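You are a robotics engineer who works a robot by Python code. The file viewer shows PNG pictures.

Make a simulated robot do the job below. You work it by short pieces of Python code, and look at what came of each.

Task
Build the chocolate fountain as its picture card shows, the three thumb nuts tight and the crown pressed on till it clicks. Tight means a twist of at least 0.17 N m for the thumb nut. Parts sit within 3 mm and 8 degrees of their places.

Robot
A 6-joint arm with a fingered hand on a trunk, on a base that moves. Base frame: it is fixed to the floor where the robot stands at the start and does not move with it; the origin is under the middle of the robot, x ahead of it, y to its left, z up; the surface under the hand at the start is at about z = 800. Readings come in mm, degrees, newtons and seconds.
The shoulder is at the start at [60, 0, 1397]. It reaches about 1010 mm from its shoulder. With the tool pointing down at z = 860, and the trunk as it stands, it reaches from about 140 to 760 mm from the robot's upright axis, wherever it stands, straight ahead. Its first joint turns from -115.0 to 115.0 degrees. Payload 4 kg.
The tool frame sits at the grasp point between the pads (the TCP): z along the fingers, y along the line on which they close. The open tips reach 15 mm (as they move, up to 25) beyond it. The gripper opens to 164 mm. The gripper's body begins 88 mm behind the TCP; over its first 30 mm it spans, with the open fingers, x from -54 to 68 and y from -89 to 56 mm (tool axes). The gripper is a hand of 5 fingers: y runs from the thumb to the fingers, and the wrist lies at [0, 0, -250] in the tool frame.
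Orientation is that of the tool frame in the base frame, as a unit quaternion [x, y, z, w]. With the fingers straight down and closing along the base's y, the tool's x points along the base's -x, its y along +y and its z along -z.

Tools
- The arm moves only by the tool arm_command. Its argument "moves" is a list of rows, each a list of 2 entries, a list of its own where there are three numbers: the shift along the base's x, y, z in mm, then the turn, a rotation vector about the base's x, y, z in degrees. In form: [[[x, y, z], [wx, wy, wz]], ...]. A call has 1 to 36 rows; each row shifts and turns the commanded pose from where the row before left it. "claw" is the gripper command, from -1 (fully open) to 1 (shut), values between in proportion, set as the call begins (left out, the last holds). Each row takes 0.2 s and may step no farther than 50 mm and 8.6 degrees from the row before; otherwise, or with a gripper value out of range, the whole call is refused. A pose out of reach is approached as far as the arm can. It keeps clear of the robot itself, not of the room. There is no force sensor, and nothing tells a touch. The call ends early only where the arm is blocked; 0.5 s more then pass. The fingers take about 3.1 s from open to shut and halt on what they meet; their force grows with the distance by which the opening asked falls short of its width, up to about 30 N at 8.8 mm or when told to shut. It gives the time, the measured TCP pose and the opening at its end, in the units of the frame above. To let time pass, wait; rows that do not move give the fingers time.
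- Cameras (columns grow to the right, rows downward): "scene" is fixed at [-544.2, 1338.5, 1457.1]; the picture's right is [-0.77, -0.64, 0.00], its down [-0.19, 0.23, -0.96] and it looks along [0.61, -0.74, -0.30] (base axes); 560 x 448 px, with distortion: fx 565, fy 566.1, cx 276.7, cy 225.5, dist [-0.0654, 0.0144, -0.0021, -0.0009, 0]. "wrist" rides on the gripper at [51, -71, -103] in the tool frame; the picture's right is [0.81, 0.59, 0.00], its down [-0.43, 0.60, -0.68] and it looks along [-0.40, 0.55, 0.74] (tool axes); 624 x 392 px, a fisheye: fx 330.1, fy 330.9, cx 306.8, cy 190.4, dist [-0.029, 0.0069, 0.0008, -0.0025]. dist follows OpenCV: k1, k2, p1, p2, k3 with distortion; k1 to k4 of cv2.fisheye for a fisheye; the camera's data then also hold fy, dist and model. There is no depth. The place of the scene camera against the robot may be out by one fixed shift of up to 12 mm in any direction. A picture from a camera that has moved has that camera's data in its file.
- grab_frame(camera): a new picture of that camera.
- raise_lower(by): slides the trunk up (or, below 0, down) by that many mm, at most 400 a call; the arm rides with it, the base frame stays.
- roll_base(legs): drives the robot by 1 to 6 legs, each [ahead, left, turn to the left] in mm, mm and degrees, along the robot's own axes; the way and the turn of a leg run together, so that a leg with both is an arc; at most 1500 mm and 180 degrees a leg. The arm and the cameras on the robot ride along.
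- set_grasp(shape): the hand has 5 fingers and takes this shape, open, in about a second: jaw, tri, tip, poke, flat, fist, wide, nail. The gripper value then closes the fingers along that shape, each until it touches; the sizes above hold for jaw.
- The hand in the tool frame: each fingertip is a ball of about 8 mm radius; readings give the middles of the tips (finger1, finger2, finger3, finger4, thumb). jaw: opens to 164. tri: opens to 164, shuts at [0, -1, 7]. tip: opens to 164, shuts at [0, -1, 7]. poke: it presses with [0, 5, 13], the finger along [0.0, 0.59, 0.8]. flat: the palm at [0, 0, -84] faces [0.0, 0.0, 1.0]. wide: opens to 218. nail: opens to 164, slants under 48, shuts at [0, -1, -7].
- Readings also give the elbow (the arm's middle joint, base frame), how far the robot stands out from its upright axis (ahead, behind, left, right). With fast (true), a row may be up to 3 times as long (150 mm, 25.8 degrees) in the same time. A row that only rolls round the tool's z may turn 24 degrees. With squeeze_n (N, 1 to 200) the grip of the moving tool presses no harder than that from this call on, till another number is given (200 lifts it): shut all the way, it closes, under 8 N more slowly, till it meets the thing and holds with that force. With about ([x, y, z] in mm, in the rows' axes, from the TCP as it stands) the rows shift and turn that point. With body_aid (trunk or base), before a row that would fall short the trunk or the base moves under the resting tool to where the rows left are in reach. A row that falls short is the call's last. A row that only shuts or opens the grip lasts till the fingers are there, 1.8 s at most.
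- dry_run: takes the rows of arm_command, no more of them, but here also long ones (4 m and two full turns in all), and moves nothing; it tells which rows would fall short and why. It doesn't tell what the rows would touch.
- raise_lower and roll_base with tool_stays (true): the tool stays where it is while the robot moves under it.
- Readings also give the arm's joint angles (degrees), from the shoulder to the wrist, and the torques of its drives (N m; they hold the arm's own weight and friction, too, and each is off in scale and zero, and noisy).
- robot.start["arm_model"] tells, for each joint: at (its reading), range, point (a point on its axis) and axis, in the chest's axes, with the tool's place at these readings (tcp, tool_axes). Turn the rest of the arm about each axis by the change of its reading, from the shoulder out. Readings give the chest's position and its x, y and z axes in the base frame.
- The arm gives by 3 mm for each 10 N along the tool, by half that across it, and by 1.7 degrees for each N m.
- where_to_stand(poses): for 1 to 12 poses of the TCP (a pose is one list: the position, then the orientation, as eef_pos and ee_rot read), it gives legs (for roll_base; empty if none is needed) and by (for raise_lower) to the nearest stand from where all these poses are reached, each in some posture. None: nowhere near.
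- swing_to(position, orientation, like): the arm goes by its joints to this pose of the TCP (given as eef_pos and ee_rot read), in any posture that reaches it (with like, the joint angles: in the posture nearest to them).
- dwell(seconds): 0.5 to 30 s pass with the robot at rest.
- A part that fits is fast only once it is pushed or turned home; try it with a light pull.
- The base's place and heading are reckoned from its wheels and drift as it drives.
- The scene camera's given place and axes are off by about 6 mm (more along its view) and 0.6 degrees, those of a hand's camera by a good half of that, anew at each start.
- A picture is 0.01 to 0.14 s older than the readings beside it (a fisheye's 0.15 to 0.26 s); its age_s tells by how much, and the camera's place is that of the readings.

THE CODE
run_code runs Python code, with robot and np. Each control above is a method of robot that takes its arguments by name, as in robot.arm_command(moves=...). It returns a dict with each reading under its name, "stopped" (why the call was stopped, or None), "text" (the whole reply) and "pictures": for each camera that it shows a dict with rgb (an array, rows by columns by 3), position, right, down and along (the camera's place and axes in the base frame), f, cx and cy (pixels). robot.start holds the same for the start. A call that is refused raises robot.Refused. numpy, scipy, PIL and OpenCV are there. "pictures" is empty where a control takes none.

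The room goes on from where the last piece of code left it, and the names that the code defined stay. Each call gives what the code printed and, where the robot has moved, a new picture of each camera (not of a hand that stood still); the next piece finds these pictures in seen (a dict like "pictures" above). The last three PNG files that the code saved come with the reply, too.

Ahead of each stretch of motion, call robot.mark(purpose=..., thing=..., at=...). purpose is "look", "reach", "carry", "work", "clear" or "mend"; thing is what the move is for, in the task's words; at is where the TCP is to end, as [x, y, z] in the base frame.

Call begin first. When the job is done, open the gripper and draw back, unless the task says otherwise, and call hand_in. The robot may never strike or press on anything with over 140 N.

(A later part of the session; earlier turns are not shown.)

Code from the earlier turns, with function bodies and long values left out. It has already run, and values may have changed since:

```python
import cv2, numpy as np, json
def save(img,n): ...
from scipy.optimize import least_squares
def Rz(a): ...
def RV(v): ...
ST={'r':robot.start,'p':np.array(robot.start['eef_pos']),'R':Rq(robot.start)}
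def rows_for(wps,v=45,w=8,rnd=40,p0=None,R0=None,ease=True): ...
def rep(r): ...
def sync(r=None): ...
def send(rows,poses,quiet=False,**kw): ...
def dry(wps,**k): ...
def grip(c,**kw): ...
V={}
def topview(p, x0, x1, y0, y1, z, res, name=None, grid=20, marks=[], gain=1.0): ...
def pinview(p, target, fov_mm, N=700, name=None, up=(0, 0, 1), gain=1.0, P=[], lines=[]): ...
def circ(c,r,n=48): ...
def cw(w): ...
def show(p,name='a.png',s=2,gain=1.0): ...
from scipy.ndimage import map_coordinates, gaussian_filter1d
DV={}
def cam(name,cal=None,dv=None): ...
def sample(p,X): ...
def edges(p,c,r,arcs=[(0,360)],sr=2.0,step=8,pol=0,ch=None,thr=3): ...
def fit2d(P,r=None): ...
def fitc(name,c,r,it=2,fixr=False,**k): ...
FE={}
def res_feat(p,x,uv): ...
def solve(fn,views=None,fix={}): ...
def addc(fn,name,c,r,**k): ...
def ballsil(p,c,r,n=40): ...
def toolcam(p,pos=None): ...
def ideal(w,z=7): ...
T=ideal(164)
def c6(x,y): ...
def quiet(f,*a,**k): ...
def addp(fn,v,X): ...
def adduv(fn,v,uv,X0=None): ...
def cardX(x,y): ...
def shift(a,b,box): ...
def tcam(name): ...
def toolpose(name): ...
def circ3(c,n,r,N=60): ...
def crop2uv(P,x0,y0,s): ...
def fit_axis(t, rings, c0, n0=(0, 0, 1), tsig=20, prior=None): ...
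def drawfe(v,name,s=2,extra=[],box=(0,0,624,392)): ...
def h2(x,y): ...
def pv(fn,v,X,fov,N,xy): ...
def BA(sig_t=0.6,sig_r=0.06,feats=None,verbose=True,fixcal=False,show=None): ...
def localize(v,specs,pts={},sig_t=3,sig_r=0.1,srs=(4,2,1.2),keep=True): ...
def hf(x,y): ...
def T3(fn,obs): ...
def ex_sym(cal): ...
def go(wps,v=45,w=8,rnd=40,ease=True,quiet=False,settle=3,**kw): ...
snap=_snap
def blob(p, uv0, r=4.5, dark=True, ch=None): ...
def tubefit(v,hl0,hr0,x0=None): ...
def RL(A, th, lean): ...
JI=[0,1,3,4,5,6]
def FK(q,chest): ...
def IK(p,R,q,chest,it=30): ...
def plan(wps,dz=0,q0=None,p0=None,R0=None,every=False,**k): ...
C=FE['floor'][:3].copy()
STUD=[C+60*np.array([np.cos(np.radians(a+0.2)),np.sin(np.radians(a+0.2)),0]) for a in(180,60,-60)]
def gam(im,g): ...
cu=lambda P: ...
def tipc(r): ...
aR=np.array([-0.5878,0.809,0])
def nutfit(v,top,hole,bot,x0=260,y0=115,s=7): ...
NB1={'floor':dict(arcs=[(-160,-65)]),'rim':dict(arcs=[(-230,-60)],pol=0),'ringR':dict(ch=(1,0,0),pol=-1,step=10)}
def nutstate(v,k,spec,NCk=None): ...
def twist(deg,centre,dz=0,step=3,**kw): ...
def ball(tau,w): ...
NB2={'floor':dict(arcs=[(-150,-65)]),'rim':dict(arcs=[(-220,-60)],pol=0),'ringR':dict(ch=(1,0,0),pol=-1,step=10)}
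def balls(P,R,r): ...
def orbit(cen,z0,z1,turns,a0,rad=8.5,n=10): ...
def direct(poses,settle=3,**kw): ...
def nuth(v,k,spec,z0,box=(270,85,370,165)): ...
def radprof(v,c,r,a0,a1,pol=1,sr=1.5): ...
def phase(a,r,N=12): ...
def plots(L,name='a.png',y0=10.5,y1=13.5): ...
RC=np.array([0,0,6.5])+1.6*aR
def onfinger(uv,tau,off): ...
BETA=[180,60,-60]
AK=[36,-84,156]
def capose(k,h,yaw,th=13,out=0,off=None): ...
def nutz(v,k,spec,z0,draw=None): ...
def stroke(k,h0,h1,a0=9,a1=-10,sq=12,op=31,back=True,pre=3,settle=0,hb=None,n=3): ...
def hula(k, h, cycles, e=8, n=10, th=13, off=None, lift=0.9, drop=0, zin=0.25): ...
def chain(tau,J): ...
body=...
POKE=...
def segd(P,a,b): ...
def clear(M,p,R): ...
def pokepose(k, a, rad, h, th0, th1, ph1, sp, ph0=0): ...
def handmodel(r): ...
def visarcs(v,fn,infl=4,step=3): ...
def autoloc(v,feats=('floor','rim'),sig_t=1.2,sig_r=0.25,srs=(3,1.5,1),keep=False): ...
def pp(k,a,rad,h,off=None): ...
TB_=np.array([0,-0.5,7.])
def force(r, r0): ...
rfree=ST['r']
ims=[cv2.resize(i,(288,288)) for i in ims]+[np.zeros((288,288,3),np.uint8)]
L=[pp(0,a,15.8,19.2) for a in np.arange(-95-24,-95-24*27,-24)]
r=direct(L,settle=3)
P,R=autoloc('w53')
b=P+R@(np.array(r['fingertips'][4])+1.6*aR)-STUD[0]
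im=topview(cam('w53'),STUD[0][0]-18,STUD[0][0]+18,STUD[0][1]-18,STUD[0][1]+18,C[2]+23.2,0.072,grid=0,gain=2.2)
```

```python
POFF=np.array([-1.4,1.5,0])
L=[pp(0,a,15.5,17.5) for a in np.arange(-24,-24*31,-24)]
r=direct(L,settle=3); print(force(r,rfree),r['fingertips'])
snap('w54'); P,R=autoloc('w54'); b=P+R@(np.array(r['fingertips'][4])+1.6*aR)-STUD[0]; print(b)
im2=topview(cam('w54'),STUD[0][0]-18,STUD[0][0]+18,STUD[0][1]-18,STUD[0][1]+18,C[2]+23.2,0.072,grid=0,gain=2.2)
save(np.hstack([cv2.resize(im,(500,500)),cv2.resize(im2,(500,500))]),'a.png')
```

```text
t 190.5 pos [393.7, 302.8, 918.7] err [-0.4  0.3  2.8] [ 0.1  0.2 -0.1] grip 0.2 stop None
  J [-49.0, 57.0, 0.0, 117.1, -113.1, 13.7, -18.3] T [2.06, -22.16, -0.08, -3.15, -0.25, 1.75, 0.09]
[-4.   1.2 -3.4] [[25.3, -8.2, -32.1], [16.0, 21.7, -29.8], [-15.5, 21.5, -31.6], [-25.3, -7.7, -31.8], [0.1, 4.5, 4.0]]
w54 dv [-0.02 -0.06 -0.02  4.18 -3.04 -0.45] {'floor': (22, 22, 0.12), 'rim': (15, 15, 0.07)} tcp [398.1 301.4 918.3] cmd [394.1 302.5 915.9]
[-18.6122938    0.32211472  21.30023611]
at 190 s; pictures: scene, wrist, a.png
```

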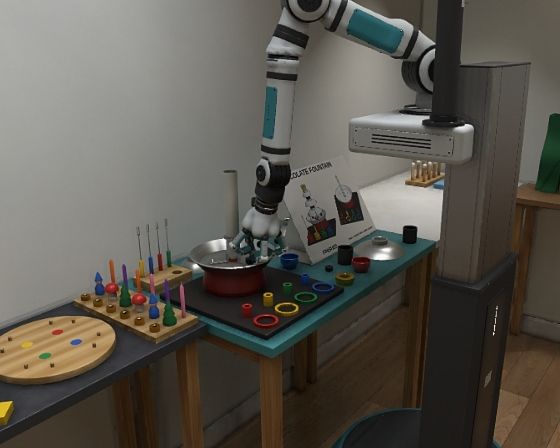

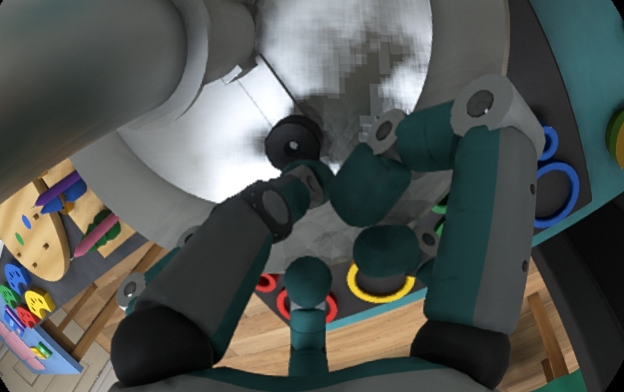

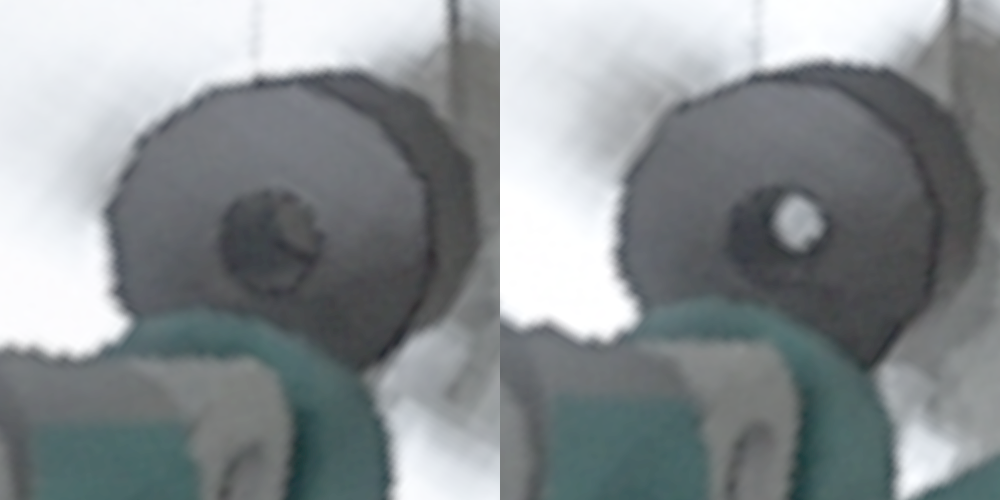

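```python
L=[pp(0,a,15.3,16.8) for a in np.arange(-24,-24*16,-24)]
r=direct(L,settle=3); print(force(r,rfree),r['fingertips'])
snap('w55'); P,R=autoloc('w55'); b=P+R@(np.array(r['fingertips'][4])+1.6*aR)-STUD[0]; print(b)
im3=topview(cam('w55'),STUD[0][0]-18,STUD[0][0]+18,STUD[0][1]-18,STUD[0][1]+18,C[2]+23.2,0.072,grid=0,gain=2.2)
save(np.hstack([cv2.resize(im2,(500,500)),cv2.resize(im3,(500,500))]),'a.png')
```

```text
t 194.6 pos [401.5, 299.4, 917.2] err [ 7.2 -3.1  2. ] [-0.4 -1.  -1. ] grip 0.2 stop None
  J [-49.0, 57.3, 0.0, 116.8, -111.9, 15.0, -19.0] T [-11.76, -18.8, -0.75, -0.76, -0.71, -5.34, -0.07]
[ 20.6 -15.8  -0.4] [[25.3, -8.2, -32.1], [15.0, 21.9, -32.3], [-15.5, 21.5, -31.6], [-25.3, -7.7, -31.8], [-0.1, -5.9, 10.3]]
w55 dv [-0.11 -0.03 -0.02  0.25 -2.31 -0.35] {'floor': (2, 4, 0.6)} tcp [401.3 298.2 916.4] cmd [394.3 302.5 915.2]
[-3.46801225 -2.83646532 16.56508202]
at 195 s; pictures: scene, wrist, a.png
```

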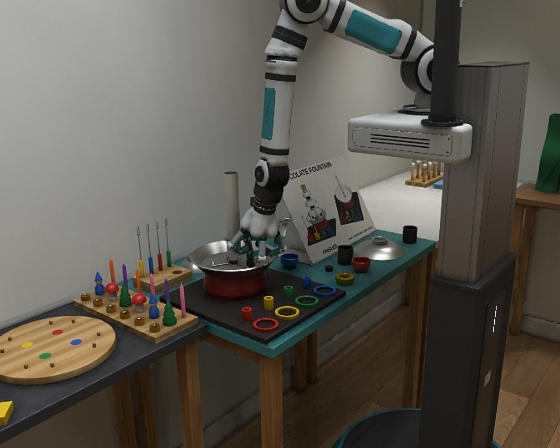

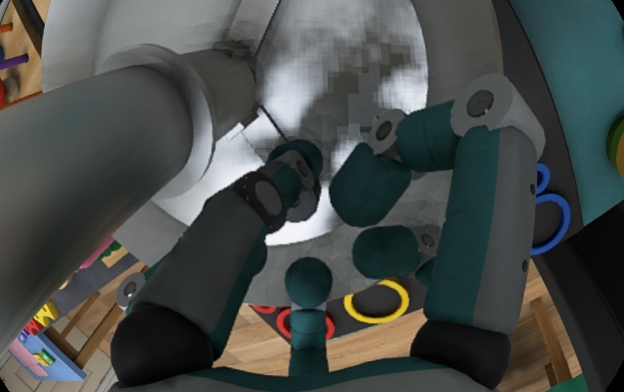

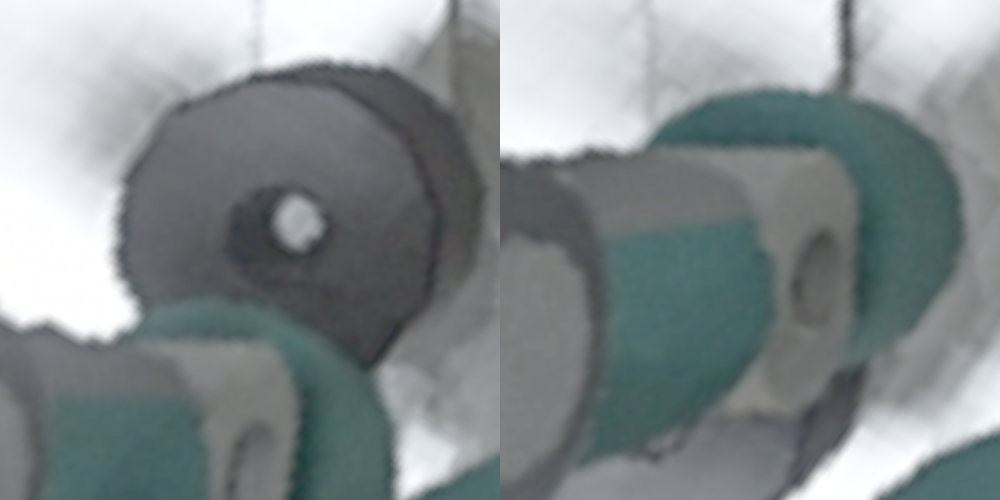

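```python
robot.mark(purpose='mend',thing='thumb nut',at=[330,300,985])
p0=ST['p'].copy()
r=go([(p0+[13,-5,1],None),(p0+[12,-5,24],None)],v=8,rnd=3,settle=0)
wp=[(p0+[-5,0,55],None),((325,300,990),RL(100,16,180))]
r=go(wp,v=28,rnd=20); print(r['fingertips'])
snap('w56'); snap('s56','scene')
save(np.vstack([cv2.resize(V[n]['rgb'][160:345,140:380],None,fx=4,fy=4,interpolation=cv2.INTER_CUBIC) for n in('s32','s56')]),'a.png')
drawfe('w56','b.png',2);
```

```text
t 196.7 pos [405.9, 297.0, 942.6] err [-0.4 -0.5  3.4] [-0.  -0.2 -0.3] grip 0.2 stop None
  J [-47.4, 53.2, 0.0, 118.8, -106.6, 13.1, -26.7] T [-0.51, -21.12, 0.04, -2.79, -0.09, 0.38, -0.05]
t 199.0 pos [325.5, 298.7, 993.9] err [ 0.5 -1.3  3.9] [-0.   0.1 -0. ] grip 0.2 stop None
  J [-56.4, 42.2, 0.0, 130.7, -98.2, 13.2, 17.7] T [0.13, -16.3, -0.63, -2.61, -0.01, 0.29, 0.02]
[[25.3, -8.2, -32.1], [15.0, 21.9, -32.3], [-15.5, 21.5, -31.6], [-25.3, -7.7, -31.8], [-0.5, 0.0, 6.0]]
at 199 s; pictures: scene, wrist, a.png, b.png
```

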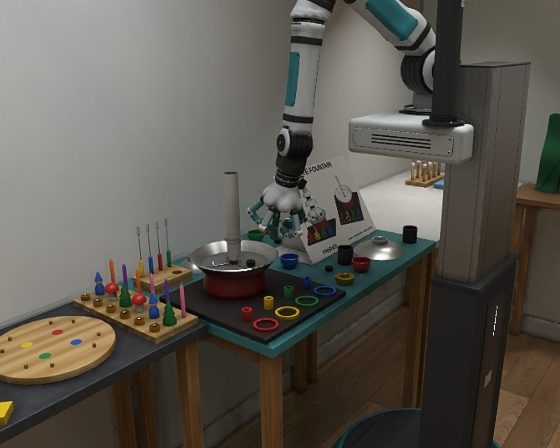

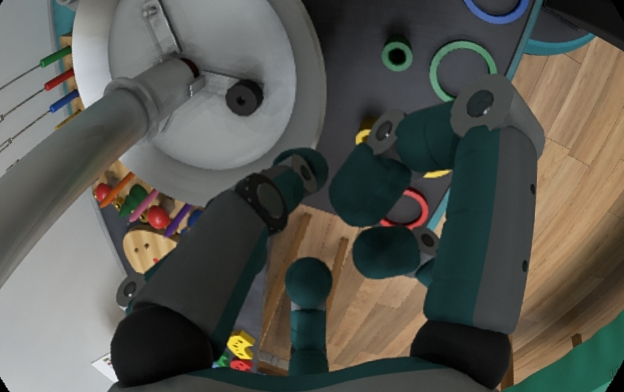

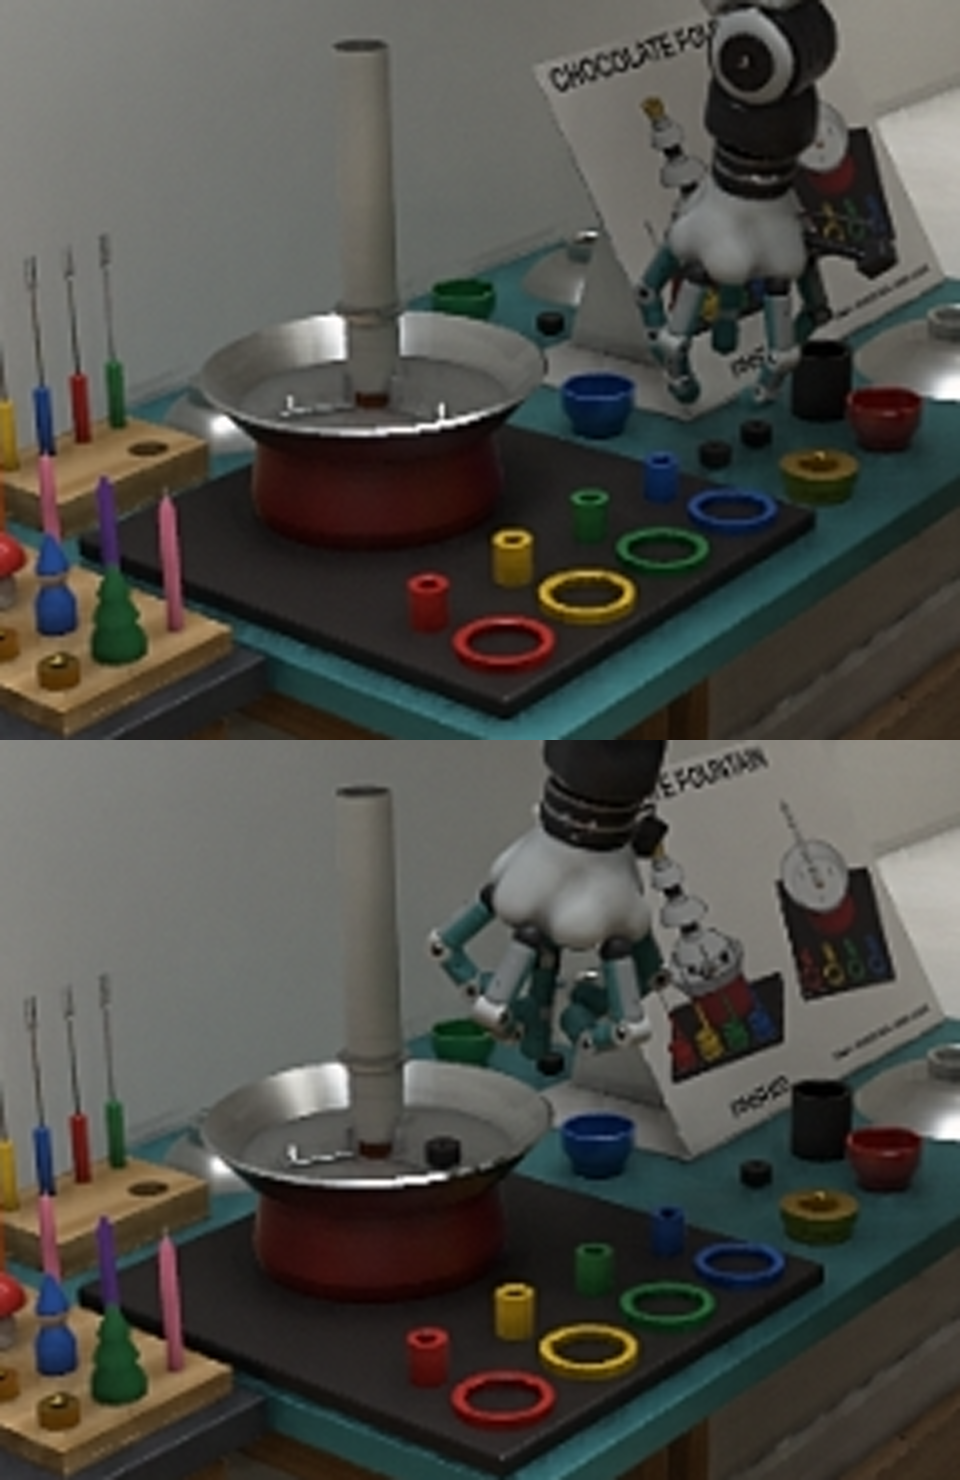

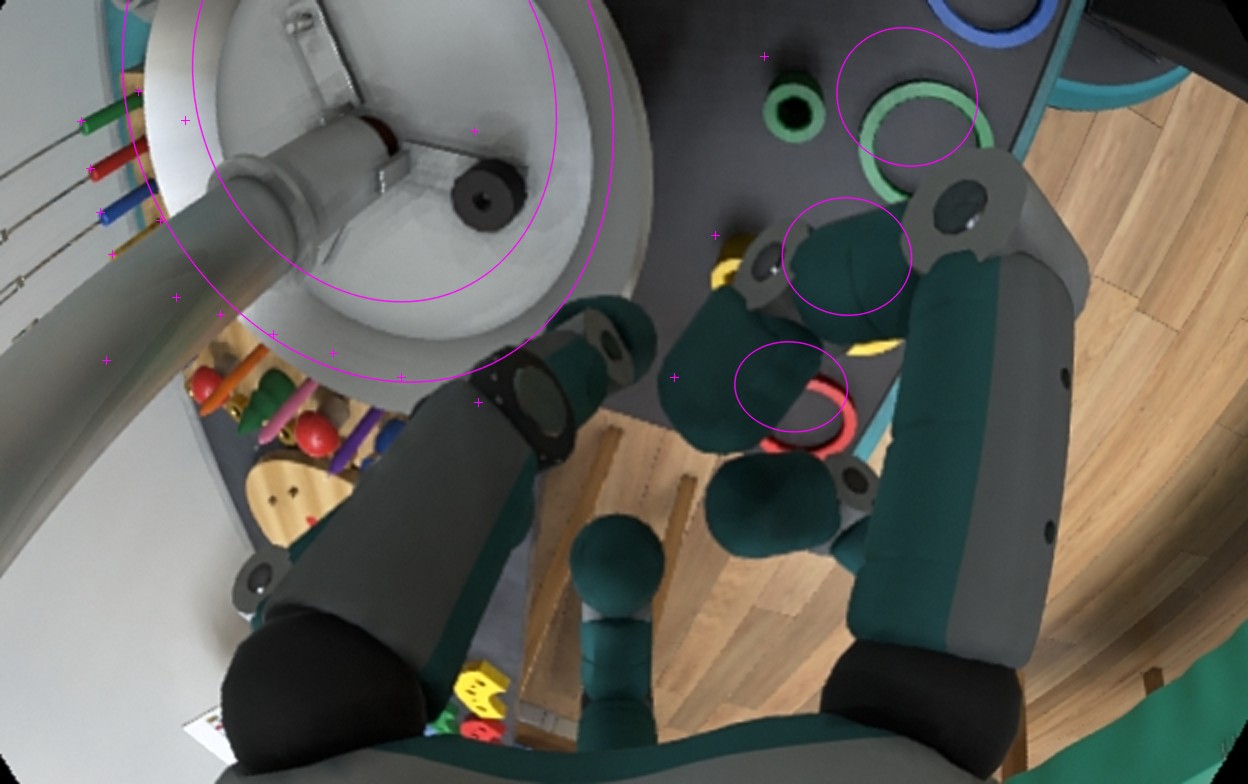

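```python
MATF=['floor','rim','seal2','stud1b','ringR','ringY','ringG','ringB','sockR','sockY','sockG','sockB']
FE0={k:FE[k].copy() for k in MATF}; C0=FE0['floor'][:3].copy(); STUD0=[s_.copy() for s_ in STUD]; MAT=np.zeros(3); BETA0=[180,60,-60]
def setmat(m):
    global C,STUD,MAT,BETA
    MAT=np.array(m,float); T=lambda X: C0+Rz(MAT[2])@(X-C0)+[MAT[0],MAT[1],0]
    for k in MATF: FE[k]=np.r_[T(FE0[k][:3]),FE0[k][3:]]
    C=FE['floor'][:3].copy(); STUD=[T(s_) for s_ in STUD0]; BETA=[b+MAT[2] for b in BETA0]
EXK={'ringR':dict(ch=(1,0,0),pol=-1),'ringY':dict(ch=(1,0,0),pol=-1),'ringG':dict(ch=(0,1,0),pol=-1),'ringB':dict(ch=(0,0,1),pol=-1)}
def fitmat(views,srs=(5,2.5,1.5)):
    for sr in srs:
        ob=[]
        for v in views:
            p=cam(v)
            for f in('floor','rim','ringR','ringY','ringG','ringB'):
                if p['model']=='fisheye': arcs=visarcs(v,f,step=3 if f in('floor','rim') else 9)
                elif f=='floor': continue
                else: arcs=[(0,360)] if f!='rim' else [(30,200),(-130,-60)]
                uv=edges(p,FE[f][:3],FE[f][3],arcs=arcs,sr=sr*(1 if p['model']=='fisheye' else 2),step=6,**EXK.get(f,{'pol':-1} if p['model']!='fisheye' else {}))
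                if len(uv)>3: ob.append((p,f,uv))
        def fn(m):
            setmat(m); return np.concatenate([res_feat(p,FE[f],uv) for p,f,uv in ob])
        s=least_squares(fn,MAT,loss='cauchy'); setmat(s.x)
    print('mat',np.round(MAT,2),[(f,round(float(np.median(np.abs(res_feat(p,FE[f],uv)))),2)) for p,f,uv in ob])
DV.pop('w56',None); setmat([-18,19,0]); fitmat(['w56']); m1=MAT.copy(); fitmat(['s56'],srs=(2.5,1.5)); m2=MAT.copy()
setmat([0,0,0]); fitmat(['s32'],srs=(2,1.5)); m3=MAT.copy(); print('scene diff',m2-m3)
setmat(m1); drawfe('w56','b.png',2)
im,_=pinview(cam('w56'),STUD[0]+[0,0,12],50,500,gain=1.8,lines=[circ(STUD[0]+[0,0,18],11.8),circ(STUD[0]+[0,0,6],11.8)])
im2,_=pinview(cam('s56'),STUD[0]+[0,0,12],50,500,gain=1.8,lines=[circ(STUD[0]+[0,0,18],11.8)]); save(np.hstack([im,im2]),'a.png')
```

```text
mat [-15.61  15.77  -0.69] [('floor', 0.18), ('rim', 0.25), ('ringG', 0.2), ('ringB', 0.84)]
mat [-14.85  12.26  -0.99] [('rim', 0.23), ('ringR', 0.16), ('ringY', 0.13), ('ringG', 0.08), ('ringB', 0.21)]
mat [-0.01  0.14  0.02] [('rim', 0.19), ('ringR', 0.17), ('ringY', 0.17), ('ringG', 0.15), ('ringB', 0.21)]
scene diff [-14.84530491  12.11649641  -1.00787898]
at 199 s; pictures: b.png, a.png
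```

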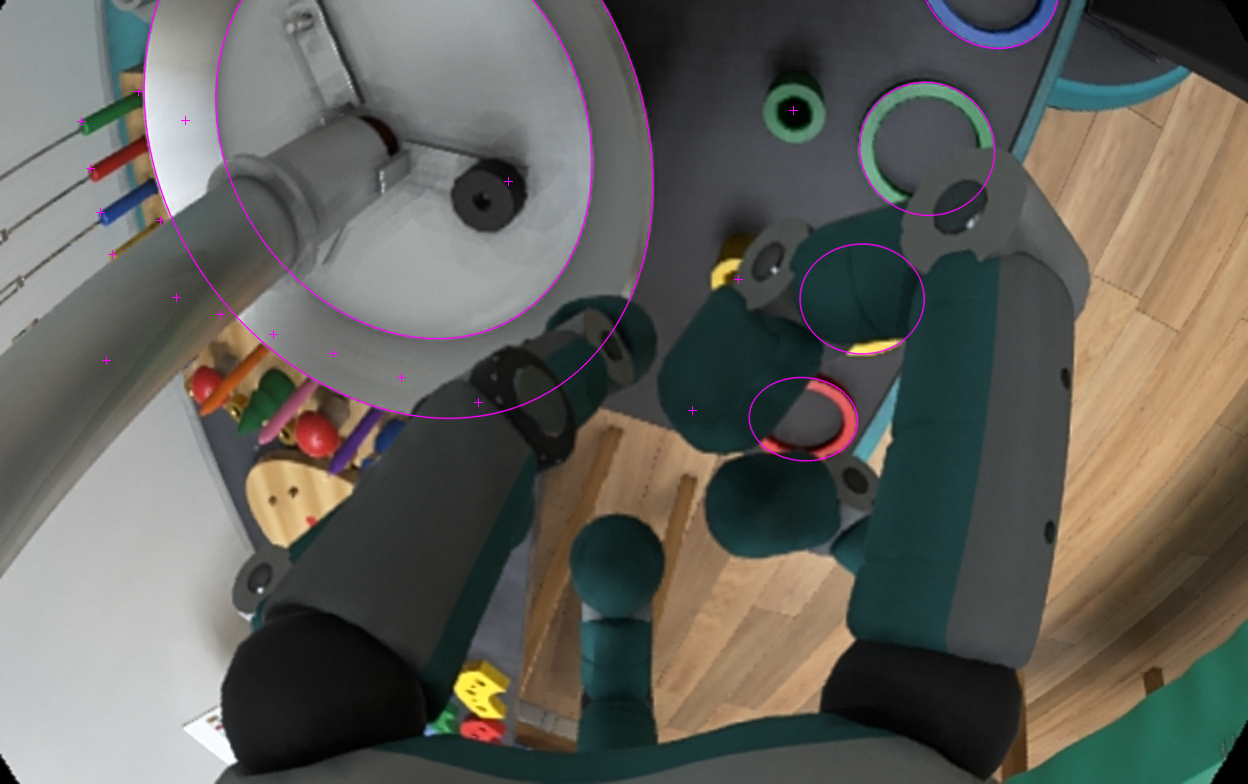

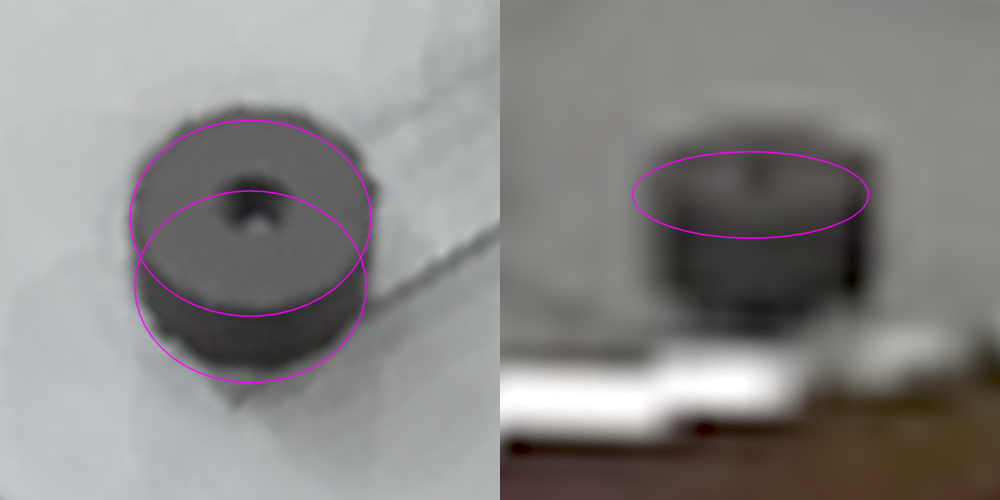

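```python
setmat([-14.8,13.3,-0.8]); OFF=np.array([0.4,2.0,-0.5])
def capose(k,h,yaw,th=13,out=0,off=None):
    R=RL(AK[k]+MAT[2]+yaw,th,BETA[k]+yaw); b=np.radians(BETA[k])
    return STUD[k]+[out*np.cos(b),out*np.sin(b),h]-R@RC+(OFF if off is None else off),R
robot.mark(purpose='reach',thing='thumb nut',at=np.round(capose(0,18.5,9)[0]).tolist())
r=robot.set_grasp(shape='jaw'); ST['r']=r
wp=[(np.array([330,305,990]),capose(0,18.5,9)[1]),capose(0,62,9,out=18),capose(0,40,9),capose(0,21,9)]
plan(wp)
r=go(wp[:1],claw=cw(32),settle=4,quiet=True); print(r['grip_width'])
r=go(wp[1:],v=22,rnd=12); print(r['fingertips'])
snap('w57'); z_,i0=nutz('w57',0,NB1,20.2)
```

```text
end [ -48.   57.  114. -102.    8.   68.] min [ -56.   43.  114. -102.    8.   21.] max [-48.  57. 130. -91.  13.  68.] step 5.4 err 0.0
33.4
t 205.1 pos [393.6, 314.6, 919.5] err [-1.8 -2.2  1.5] [0.  0.  0.2] grip 32.0 stop None
  J [-47.9, 56.4, 0.0, 115.3, -102.4, 8.3, 69.3] T [0.1, -21.17, -0.25, -2.95, -0.07, 0.36, 0.11]
[[22.6, -7.7, 5.6], [13.5, 18.9, 6.1], [-13.4, 18.8, 6.5], [-22.7, -7.2, 6.6], [-0.6, -24.3, 6.2]]
w57 dv [-0.01  0.01  0.24  0.82 -2.03 -0.4 ] {'floor': (29, 29, 0.1), 'rim': (42, 42, 0.1), 'ringR': (32, 32, 0.14)} tcp [393.7 315.  919.7] cmd [395.4 316.8 918. ]
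nut top 19.89 n 40 phase ((0.115, 28.0), 0.295) ring [-1.3  0.2 22.2]
at 205 s; pictures: scene, wrist, a.png
```

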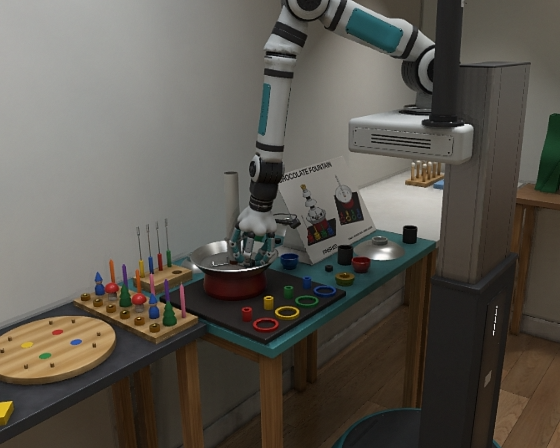

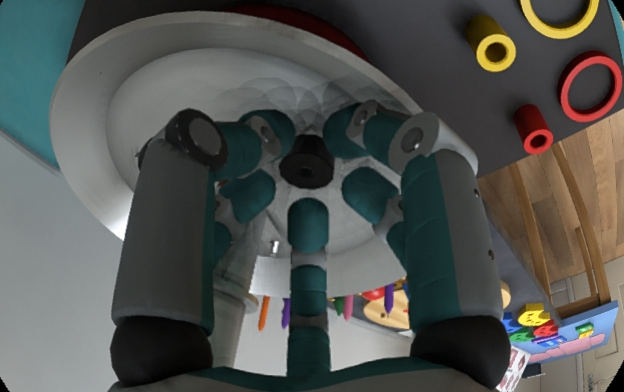

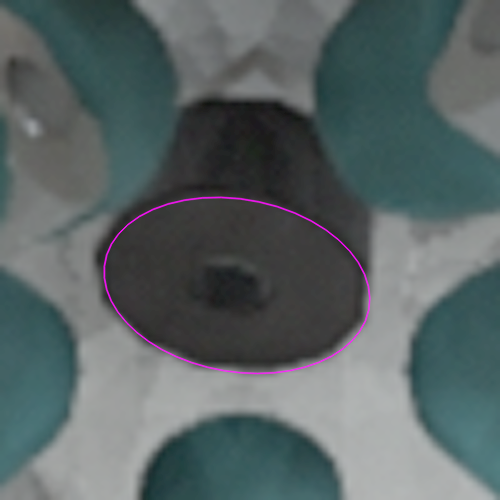

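```python
OFF=np.array([1.3,2.0,-1.0])
def tighten(k,h=17.2,a0=9,a1=-10,sq=20,n=4,lim=0.33):
    r=direct([capose(k,h,a0)],settle=0,quiet=True); base=[r['joint torques'][6]]
    r=direct([capose(k,h,a0)],settle=3,quiet=True,claw=1,squeeze_n=sq); base.append(r['joint torques'][6]); print('grip',r['grip_width'],r['joint torques'],base)
    out=[]
    for i in range(1,n+1):
        r=direct([capose(k,h,a0+(a1-a0)*i/n)],settle=0,quiet=True); T=np.array(r['fingertips']); out.append(r['joint torques'][6])
        print(round(a0+(a1-a0)*i/n),r['joint torques'],'err',np.round(np.array(r['eef_pos'])-ST['p'],1),'tip az',np.round((np.degrees(np.arctan2(T[:,1],T[:,0]))-[-18,54,126,198,270]+180)%360-180),np.round(T[:,2],1))
        if out[-1]-0.055>lim: break
    return out
robot.mark(purpose='work',thing='thumb nut',at=np.round(capose(0,17,0)[0]).tolist())
out=tighten(0)
snap('w58'); save(gam(cv2.resize(V['w58']['rgb'][115:215,260:360],None,fx=5,fy=5,interpolation=cv2.INTER_CUBIC),1.8),'a.png')
```

```text
grip 20.9 [-0.09, -24.49, -0.09, -4.38, -0.19, 0.78, 0.03] [-0.01, 0.03]
4 [0.51, -24.28, -0.68, -4.65, 0.0, 0.77, -0.12] err [-1.4 -1.5 -0.1] tip az [-5. -3. -5. -1. -1.] [5.6 6.4 5.8 6.  6.2]
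0 [-0.99, -24.89, -1.16, -5.66, -0.34, 0.91, 0.35] err [-1.2 -1.6 -0. ] tip az [-5. -3. -7.  6. -1.] [5.6 6.4 6.3 6.1 6.2]
-5 [0.22, -25.5, -0.61, -6.17, -0.11, 0.61, 0.17] err [-1.1 -1.7 -0. ] tip az [-5. -3. -2.  6. -1.] [5.6 6.4 6.5 6.1 6.2]
-10 [-1.57, -25.83, -0.26, -5.58, 0.11, -0.12, 0.04] err [-1.9 -0.9  0.1] tip az [13. -7. -2.  6. -1.] [5.3 4.  6.2 6.1 6.2]
at 211 s; pictures: scene, wrist, a.png
```

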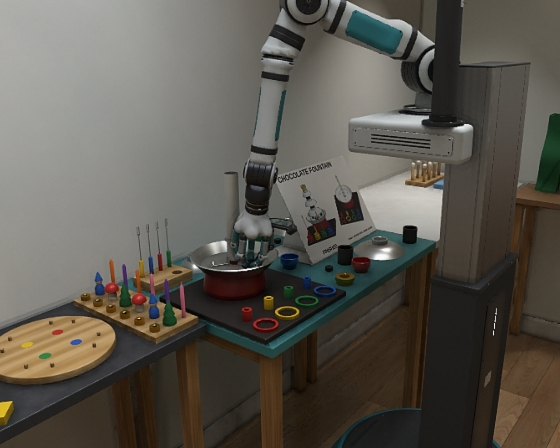

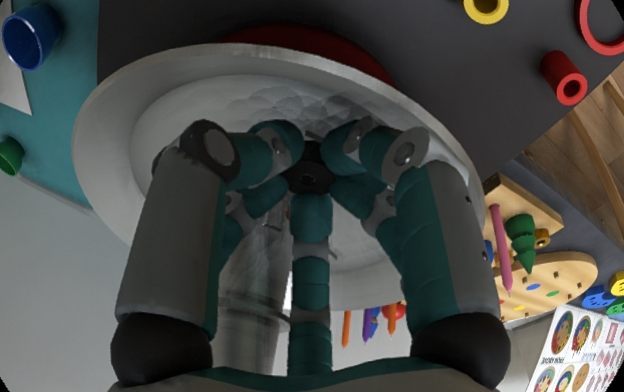

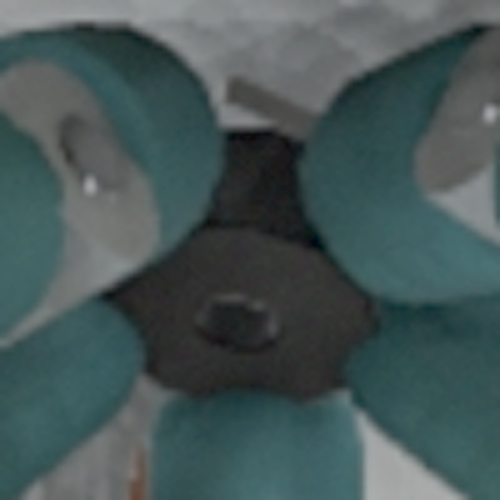

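```python
import inspect
p=snap('w58'); show(p,'a.png',2,1.6); s=snap('s58','scene'); save(cv2.resize(s['rgb'],None,fx=2.2,fy=2.2,interpolation=cv2.INTER_CUBIC),'b.png'); print(p['r']); print(ST['p'],STUD,C,RC,aR)
```

```text
{'stopped': None, 't': 211.0, 'eef_pos': [394.1, 316.8, 913.8], 'ee_rot': [0.247, 0.963, 0.005, 0.111], 'grip_width': 20.6, 'shape': 'jaw', 'fingertips': [[18.9, -1.7, 5.3], [11.0, 11.9, 4.0], [-8.8, 13.0, 6.2], [-16.0, -7.2, 6.1], [-0.2, -18.0, 6.2]], 'joint angles': [-49.3, 57.9, 0.0, 112.1, -72.0, 11.7, 59.1], 'joint torques': [-1.57, -25.83, -0.26, -5.58, 0.11, -0.12, 0.04], 'elbow': [267.6, 241.2, 1551.9], "joints allow a turn about the tool's z of": [110.0, -230.0], 'trunk travel left (down, up)': [-925.0, 65.0], 'robot x, y, heading': [1.4, -1.4, 0.1], 'stands out': [445.0, 308.0, 384.0, 308.0], 'chest position': [1.7, 2.8, 1396.8], 'chest axes': [[1.0, -0.0002, -0.0014], [0.0002, 1.0, -0.0023], [0.0014, 0.0023, 1.0]]}
[395.97222684 317.6678304  913.71747072] [array([397.52365149, 316.08127316, 891.47525122]), array([488.16725922, 367.386619  , 891.47525122]), array([487.07899949, 263.46926871, 891.47525122])] [457.62477428 315.74209738 891.47525122] [-0.94048  1.2944   6.5    ] [-0.5878  0.809   0.    ]
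at 211 s; pictures: a.png, b.png
```

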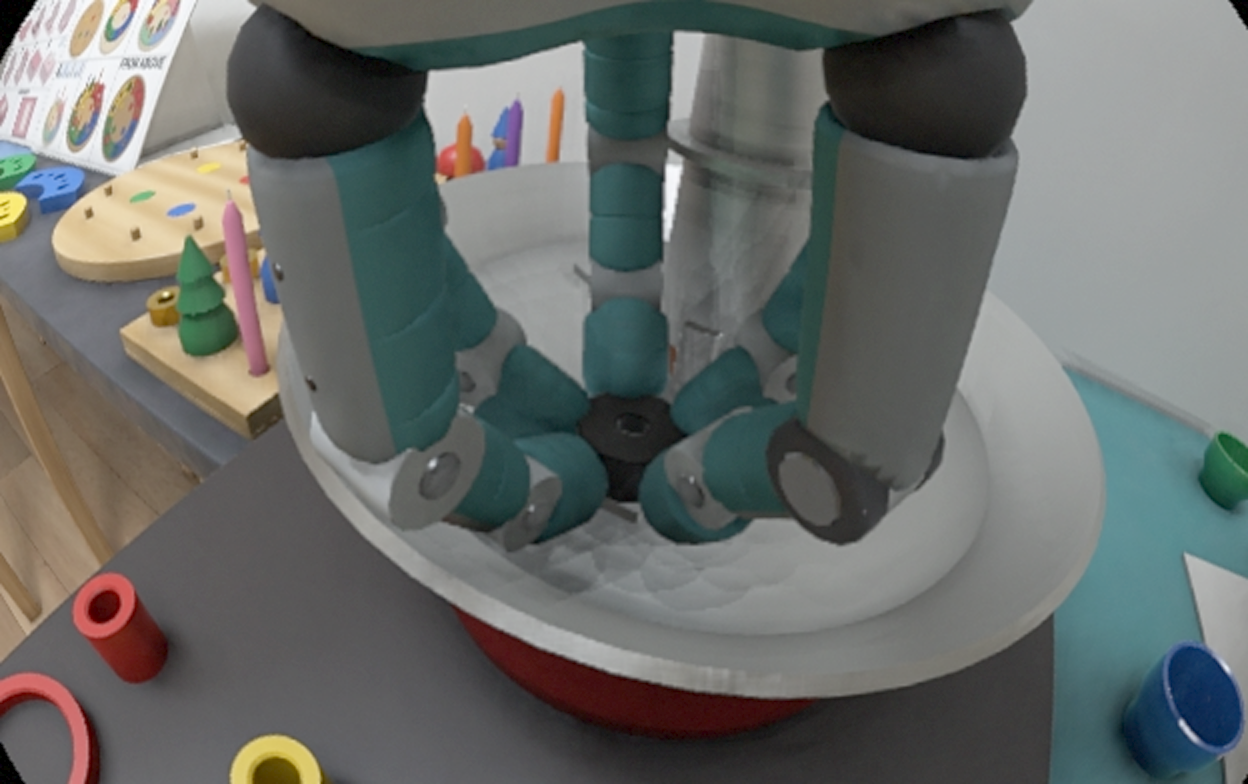

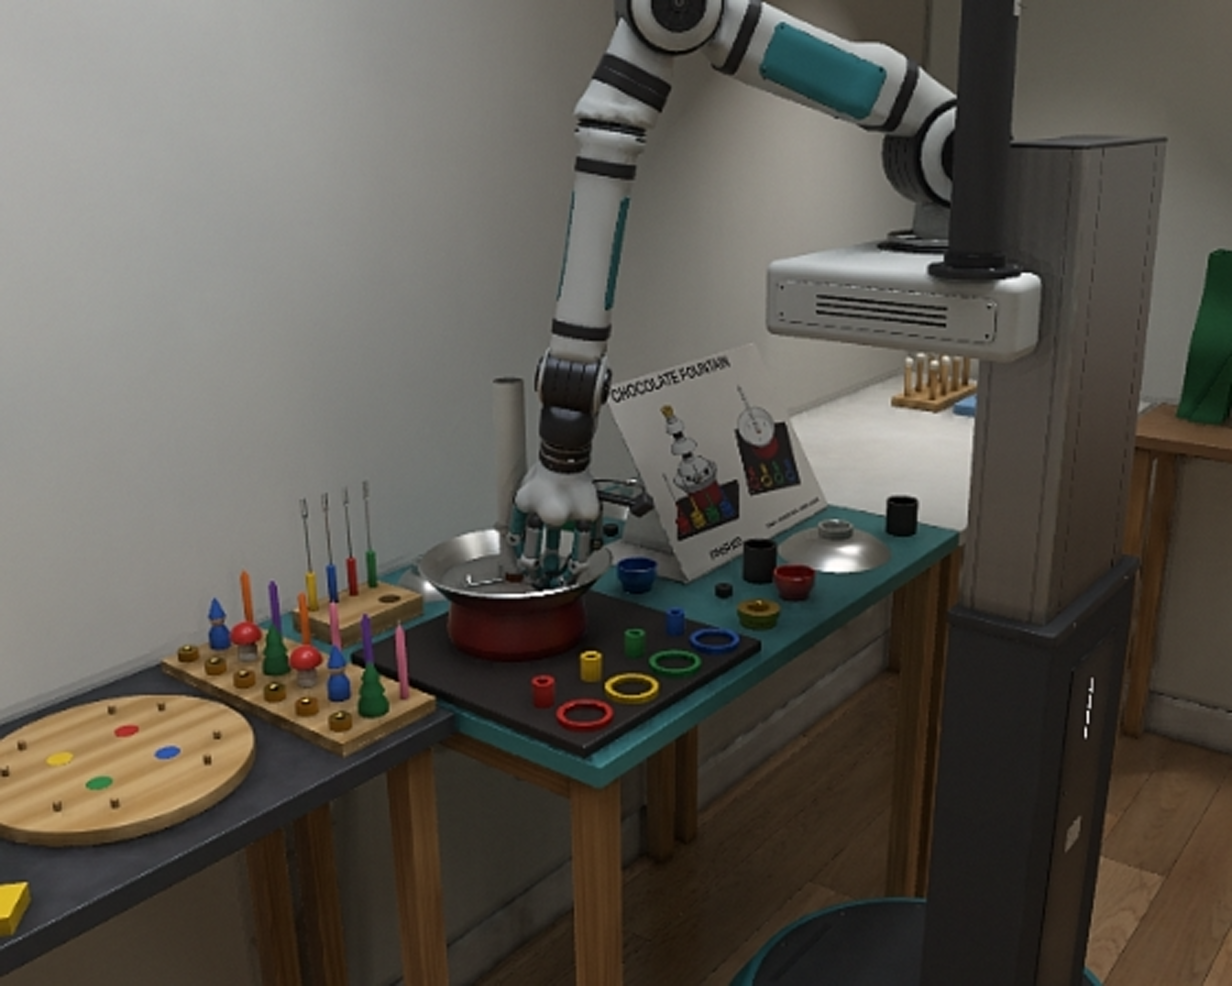

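```python
def tq(n=8):
    T=[robot.grab_frame(camera='wrist')['joint torques'] for i in range(n)]
    return np.array(T)
T=tq(8); print(T); print(T.mean(0),T.std(0))
print(V['w57']['r']['eef_pos'],V['w57']['r']['ee_rot'],V['w57']['r']['fingertips'],V['w57']['r']['joint torques'])
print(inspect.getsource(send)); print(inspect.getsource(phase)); print(NB1,NB2)
```

```text
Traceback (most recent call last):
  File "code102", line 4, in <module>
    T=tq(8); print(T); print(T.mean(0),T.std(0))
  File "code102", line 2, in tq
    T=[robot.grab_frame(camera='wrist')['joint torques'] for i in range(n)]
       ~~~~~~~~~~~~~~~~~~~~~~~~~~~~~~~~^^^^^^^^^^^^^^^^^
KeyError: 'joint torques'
at 211 s; pictures: none, as the robot has not moved
```

```python
r=robot.grab_frame(camera='wrist'); print(r.keys(), r['text'][:300])
print(V['w57']['r']['eef_pos'],V['w57']['r']['ee_rot'],V['w57']['r']['fingertips'],V['w57']['r']['joint torques'])
print(NB1,NB2)
```

```text
dict_keys(['stopped', 'text', 'taken', 'pictures']) taken
[393.6, 314.6, 919.5] [0.083, 0.99, 0.026, 0.11] [[22.6, -7.7, 5.6], [13.5, 18.9, 6.1], [-13.4, 18.8, 6.5], [-22.7, -7.2, 6.6], [-0.6, -24.3, 6.2]] [0.1, -21.17, -0.25, -2.95, -0.07, 0.36, 0.11]
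{'floor': {'arcs': [(-160, -65)]}, 'rim': {'arcs': [(-230, -60)], 'pol': 0}, 'ringR': {'ch': (1, 0, 0), 'pol': -1, 'step': 10}} {'floor': {'arcs': [(-150, -65)]}, 'rim': {'arcs': [(-220, -60)], 'pol': 0}, 'ringR': {'ch': (1, 0, 0), 'pol': -1, 'step': 10}}
at 211 s; pictures: none, as the robot has not moved
```

```python
robot.mark(purpose='work',thing='thumb nut',at=np.round(capose(0,22,9)[0]).tolist())
cur=(ST['p'].copy(),ST['R'].copy())
r=direct([cur]*2+[capose(0,19,-4),capose(0,21,3),capose(0,22,9)],claw=cw(32))
print(r['fingertips'])
snap('w59'); zt,im=nutz('w59',0,NB2,19.9); show(V['w59'],'b.png',2,1.6)
```

```text
t 214.2 pos [394.5, 317.1, 921.5] err [-1.8  0.3  3. ] [-0.   0.  -0.2] grip 33.2 stop None
  J [-47.7, 56.3, 0.0, 115.2, -101.7, 8.4, 68.8] T [-0.02, -20.6, -0.28, -2.85, -0.22, 0.32, 0.05]
[[23.2, -7.0, 5.7], [14.0, 19.7, 7.4], [-14.1, 19.1, 6.8], [-22.6, -7.7, 6.8], [0.0, -24.4, 5.6]]
w59 dv [-0.04 -0.01  0.3   1.19 -1.9  -1.05] {'floor': (25, 26, 0.19), 'rim': (36, 40, 0.15), 'ringR': (31, 31, 0.12)} tcp [395.9 315.5 921.8] cmd [396.3 316.8 918.5]
nut top 19.74 n 40 phase ((0.124, 18.5), 0.247) ring [ 0.9  0.8 24.2]
at 214 s; pictures: scene, wrist, a.png, b.png
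```

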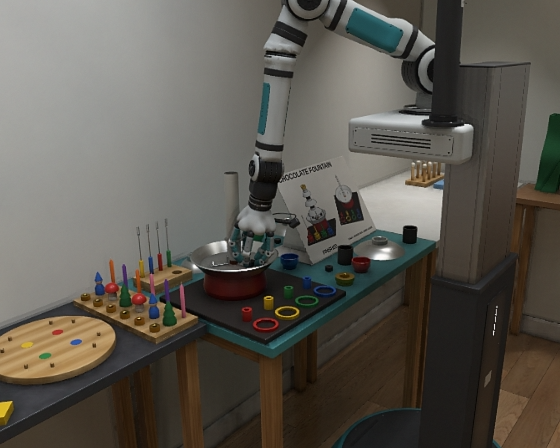

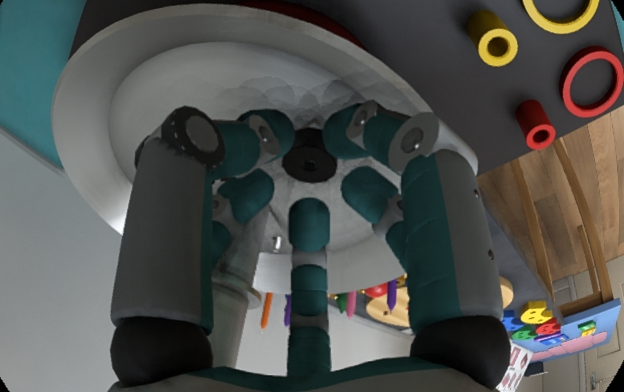

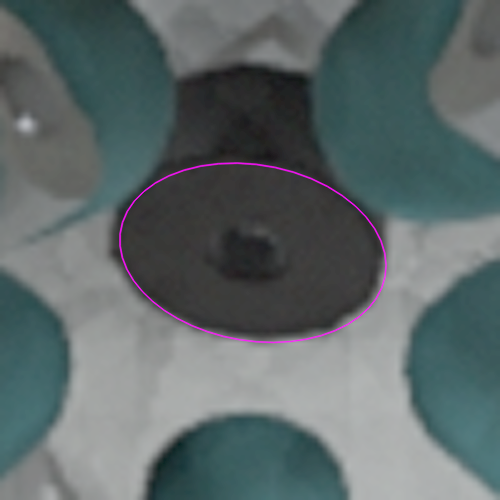

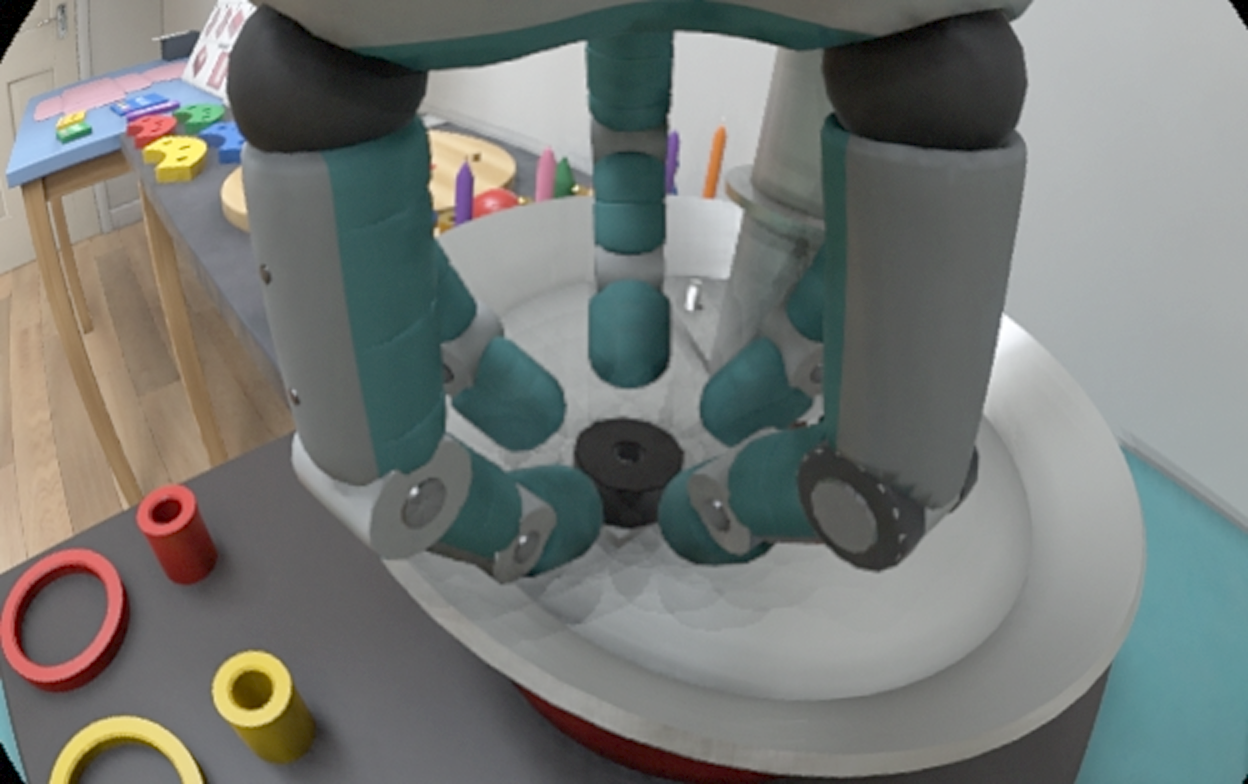

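```python
r=V['w59']['r']; M=handmodel(r); P,R=toolpose('w59'); print('now',clear(M,P+1.6*R@aR,R))
def model_w(w):
    rt=w/2+8
    return handmodel({'shape':'jaw','fingertips':[[rt*np.cos(np.radians(a)),rt*np.sin(np.radians(a)),6.5] for a in(-18,54,126,198,270)]})
for w in (22,32):
  for th in (11,13,15,17):
    print(w,th,[ (yaw,np.round(clear(model_w(w),capose(0,17.5,yaw,th,off=np.zeros(3))[0]+1.6*capose(0,17.5,yaw,th)[1]@aR,capose(0,17.5,yaw,th)[1]),1).tolist()) for yaw in(-12,-8,-4,0,4,8,12)])
print(body)
```

```text
now (np.float64(-0.6478169116877481), np.float64(5.821904723502042))
22 11 [(-12, [-3.3, 4.9]), (-8, [-0.5, 4.9]), (-4, [2.4, 4.9]), (0, [4.6, 4.9]), (4, [3.2, 4.9]), (8, [0.2, 4.9]), (12, [-2.7, 4.9])]
22 13 [(-12, [-1.5, 4.2]), (-8, [1.1, 4.2]), (-4, [3.8, 4.2]), (0, [6.5, 4.2]), (4, [4.4, 4.2]), (8, [1.7, 4.2]), (12, [-0.9, 4.2])]
22 15 [(-12, [-0.3, 3.6]), (-8, [2.2, 3.4]), (-4, [4.9, 3.2]), (0, [7.5, 3.2]), (4, [5.5, 3.2]), (8, [2.9, 3.3]), (12, [0.3, 3.5])]
22 17 [(-12, [1.0, 1.9]), (-8, [3.5, 1.7]), (-4, [6.1, 1.5]), (0, [8.7, 1.5]), (4, [6.7, 1.5]), (8, [4.1, 1.6]), (12, [1.6, 1.8])]
32 11 [(-12, [-4.0, 2.3]), (-8, [-1.1, 2.0]), (-4, [1.9, 1.9]), (0, [4.6, 1.8]), (4, [2.6, 1.9]), (8, [-0.3, 2.0]), (12, [-3.3, 2.2])]
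32 13 [(-12, [-3.0, 1.0]), (-8, [-0.2, 0.7]), (-4, [2.8, 0.6]), (0, [5.8, 0.5]), (4, [3.5, 0.6]), (8, [0.5, 0.7]), (12, [-2.4, 0.9])]
32 15 [(-12, [-1.9, -0.3]), (-8, [0.9, -0.5]), (-4, [3.8, -0.7]), (0, [6.8, -0.7]), (4, [4.5, -0.7]), (8, [1.6, -0.6]), (12, [-1.3, -0.3])]
32 17 [(-12, [-0.6, -1.6]), (-8, [2.2, -1.9]), (-4, [5.1, -2.0]), (0, [7.9, -2.1]), (4, [5.7, -2.0]), (8, [2.9, -1.9]), (12, [0.1, -1.7])]
[array([ 46.,   0., -94.,  10.]), array([  46.,    0., -125.,   10.]), array([ 44.29591356,  12.40451698, -94.        ,  10.        ]), array([  44.29591356,   12.40451698, -125.        ,   10.        ]), array([ 39.30991124,  23.88997443, -94.        ,  10.        ]), array([  39.30991124,   23.88997443, -125.        ,   10.        ]), array([ 31.4114095 ,  33.60540661, -94.        ,  10.        ]), array([  31.4114095 ,   33.60540661, -125.        ,   10.        ]), array([ 21.18561398,  40.83099019, -94.        ,  10.        ]), array([  21.18561398,   40.83099019, -125.        ,   10.        ]), array([  9.39016119,  45.03137654, -94.        ,  10.        ]), array([   9.39016119,   45.03137654, -125.        ,   10.        ]), array([ -3.10101536,  45.89535602, -94.        ,  10.        ]), array([  -3.10101536,   45.89535602, -125.        ,   10.        ]), array([-15.36243546,  43.35891577, -94.        ,  10.        ]), array([ -15.36243546,   43.35891577, -125.        ,   10.        ]), array([-26.48564174,  37.60998247, -94.        ,  10.        ]), array([ -26.48564174,   37.60998247, -125.        ,   10.        ]), array([-35.6465079 ,  29.07449869, -94.        ,  10.        ]), array([ -35.6465079 ,   29.07449869, -125.        ,   10.        ]), array([-42.16629882,  18.38486453, -94.        ,  10.        ]), array([ -42.16629882,   18.38486453, -125.        ,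   10.        ]), array([-45.56195852,   6.33308262, -94.        ,  10.        ]), array([ -45.56195852,    6.33308262, -125.        ,   10.        ]), array([-45.58190016,  -6.18792191, -94.        ,  10.        ]), array([ -45.58190016,   -6.18792191, -125.        ,   10.        ]), array([-42.22464625, -18.25045888, -94.        ,  10.        ]), array([ -42.22464625,  -18.25045888, -125.        ,   10.        ]), array([-35.73893812, -28.96080631, -94.        ,  10.        ]), array([ -35.73893812,  -28.96080631, -125.        ,   10.        ]), array([-26.60530652, -37.52542691, -94.        ,  10.        ]), array([ -26.60530652,  -37.52542691, -125.        ,   10.        ]), array([-15.50046876, -43.30976181, -94.        ,  10.        ]), array([ -15.50046876,  -43.30976181, -125.        ,   10.        ]), array([ -3.24719019, -45.88524551, -94.        ,  10.        ]), array([  -3.24719019,  -45.88524551, -125.        ,   10.        ]), array([  9.24667503, -45.06105859, -94.        ,  10.        ]), array([   9.24667503,  -45.06105859, -125.        ,   10.        ]), array([ 21.05544748, -40.89826563, -94.        ,  10.        ]), array([  21.05544748,  -40.89826563, -125.        ,   10.        ]), array([ 31.30420679, -33.70529094, -94.        ,  10.        ]), array([  31.30420679,  -33.70529094, -125.        ,   10.        ]), array([ 39.23361504, -24.01506717, -94.        ,  10.        ]), array([  39.23361504,  -24.01506717, -125.        ,   10.        ]), array([ 44.25617672, -12.5455499 , -94.        ,  10.        ]), array([  44.25617672,  -12.5455499 , -125.        ,   10.        ]), array([ 45.99976664,  -0.14652388, -94.        ,  10.        ]), array([  45.99976664,   -0.14652388, -125.        ,   10.        ]), array([  51,  -71, -103,   20]), array([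   0,    0, -160,   38]), array([   0,    0, -200,   38]), array([   0,    0, -250,   38])]
at 214 s; pictures: none, as the robot has not moved
```

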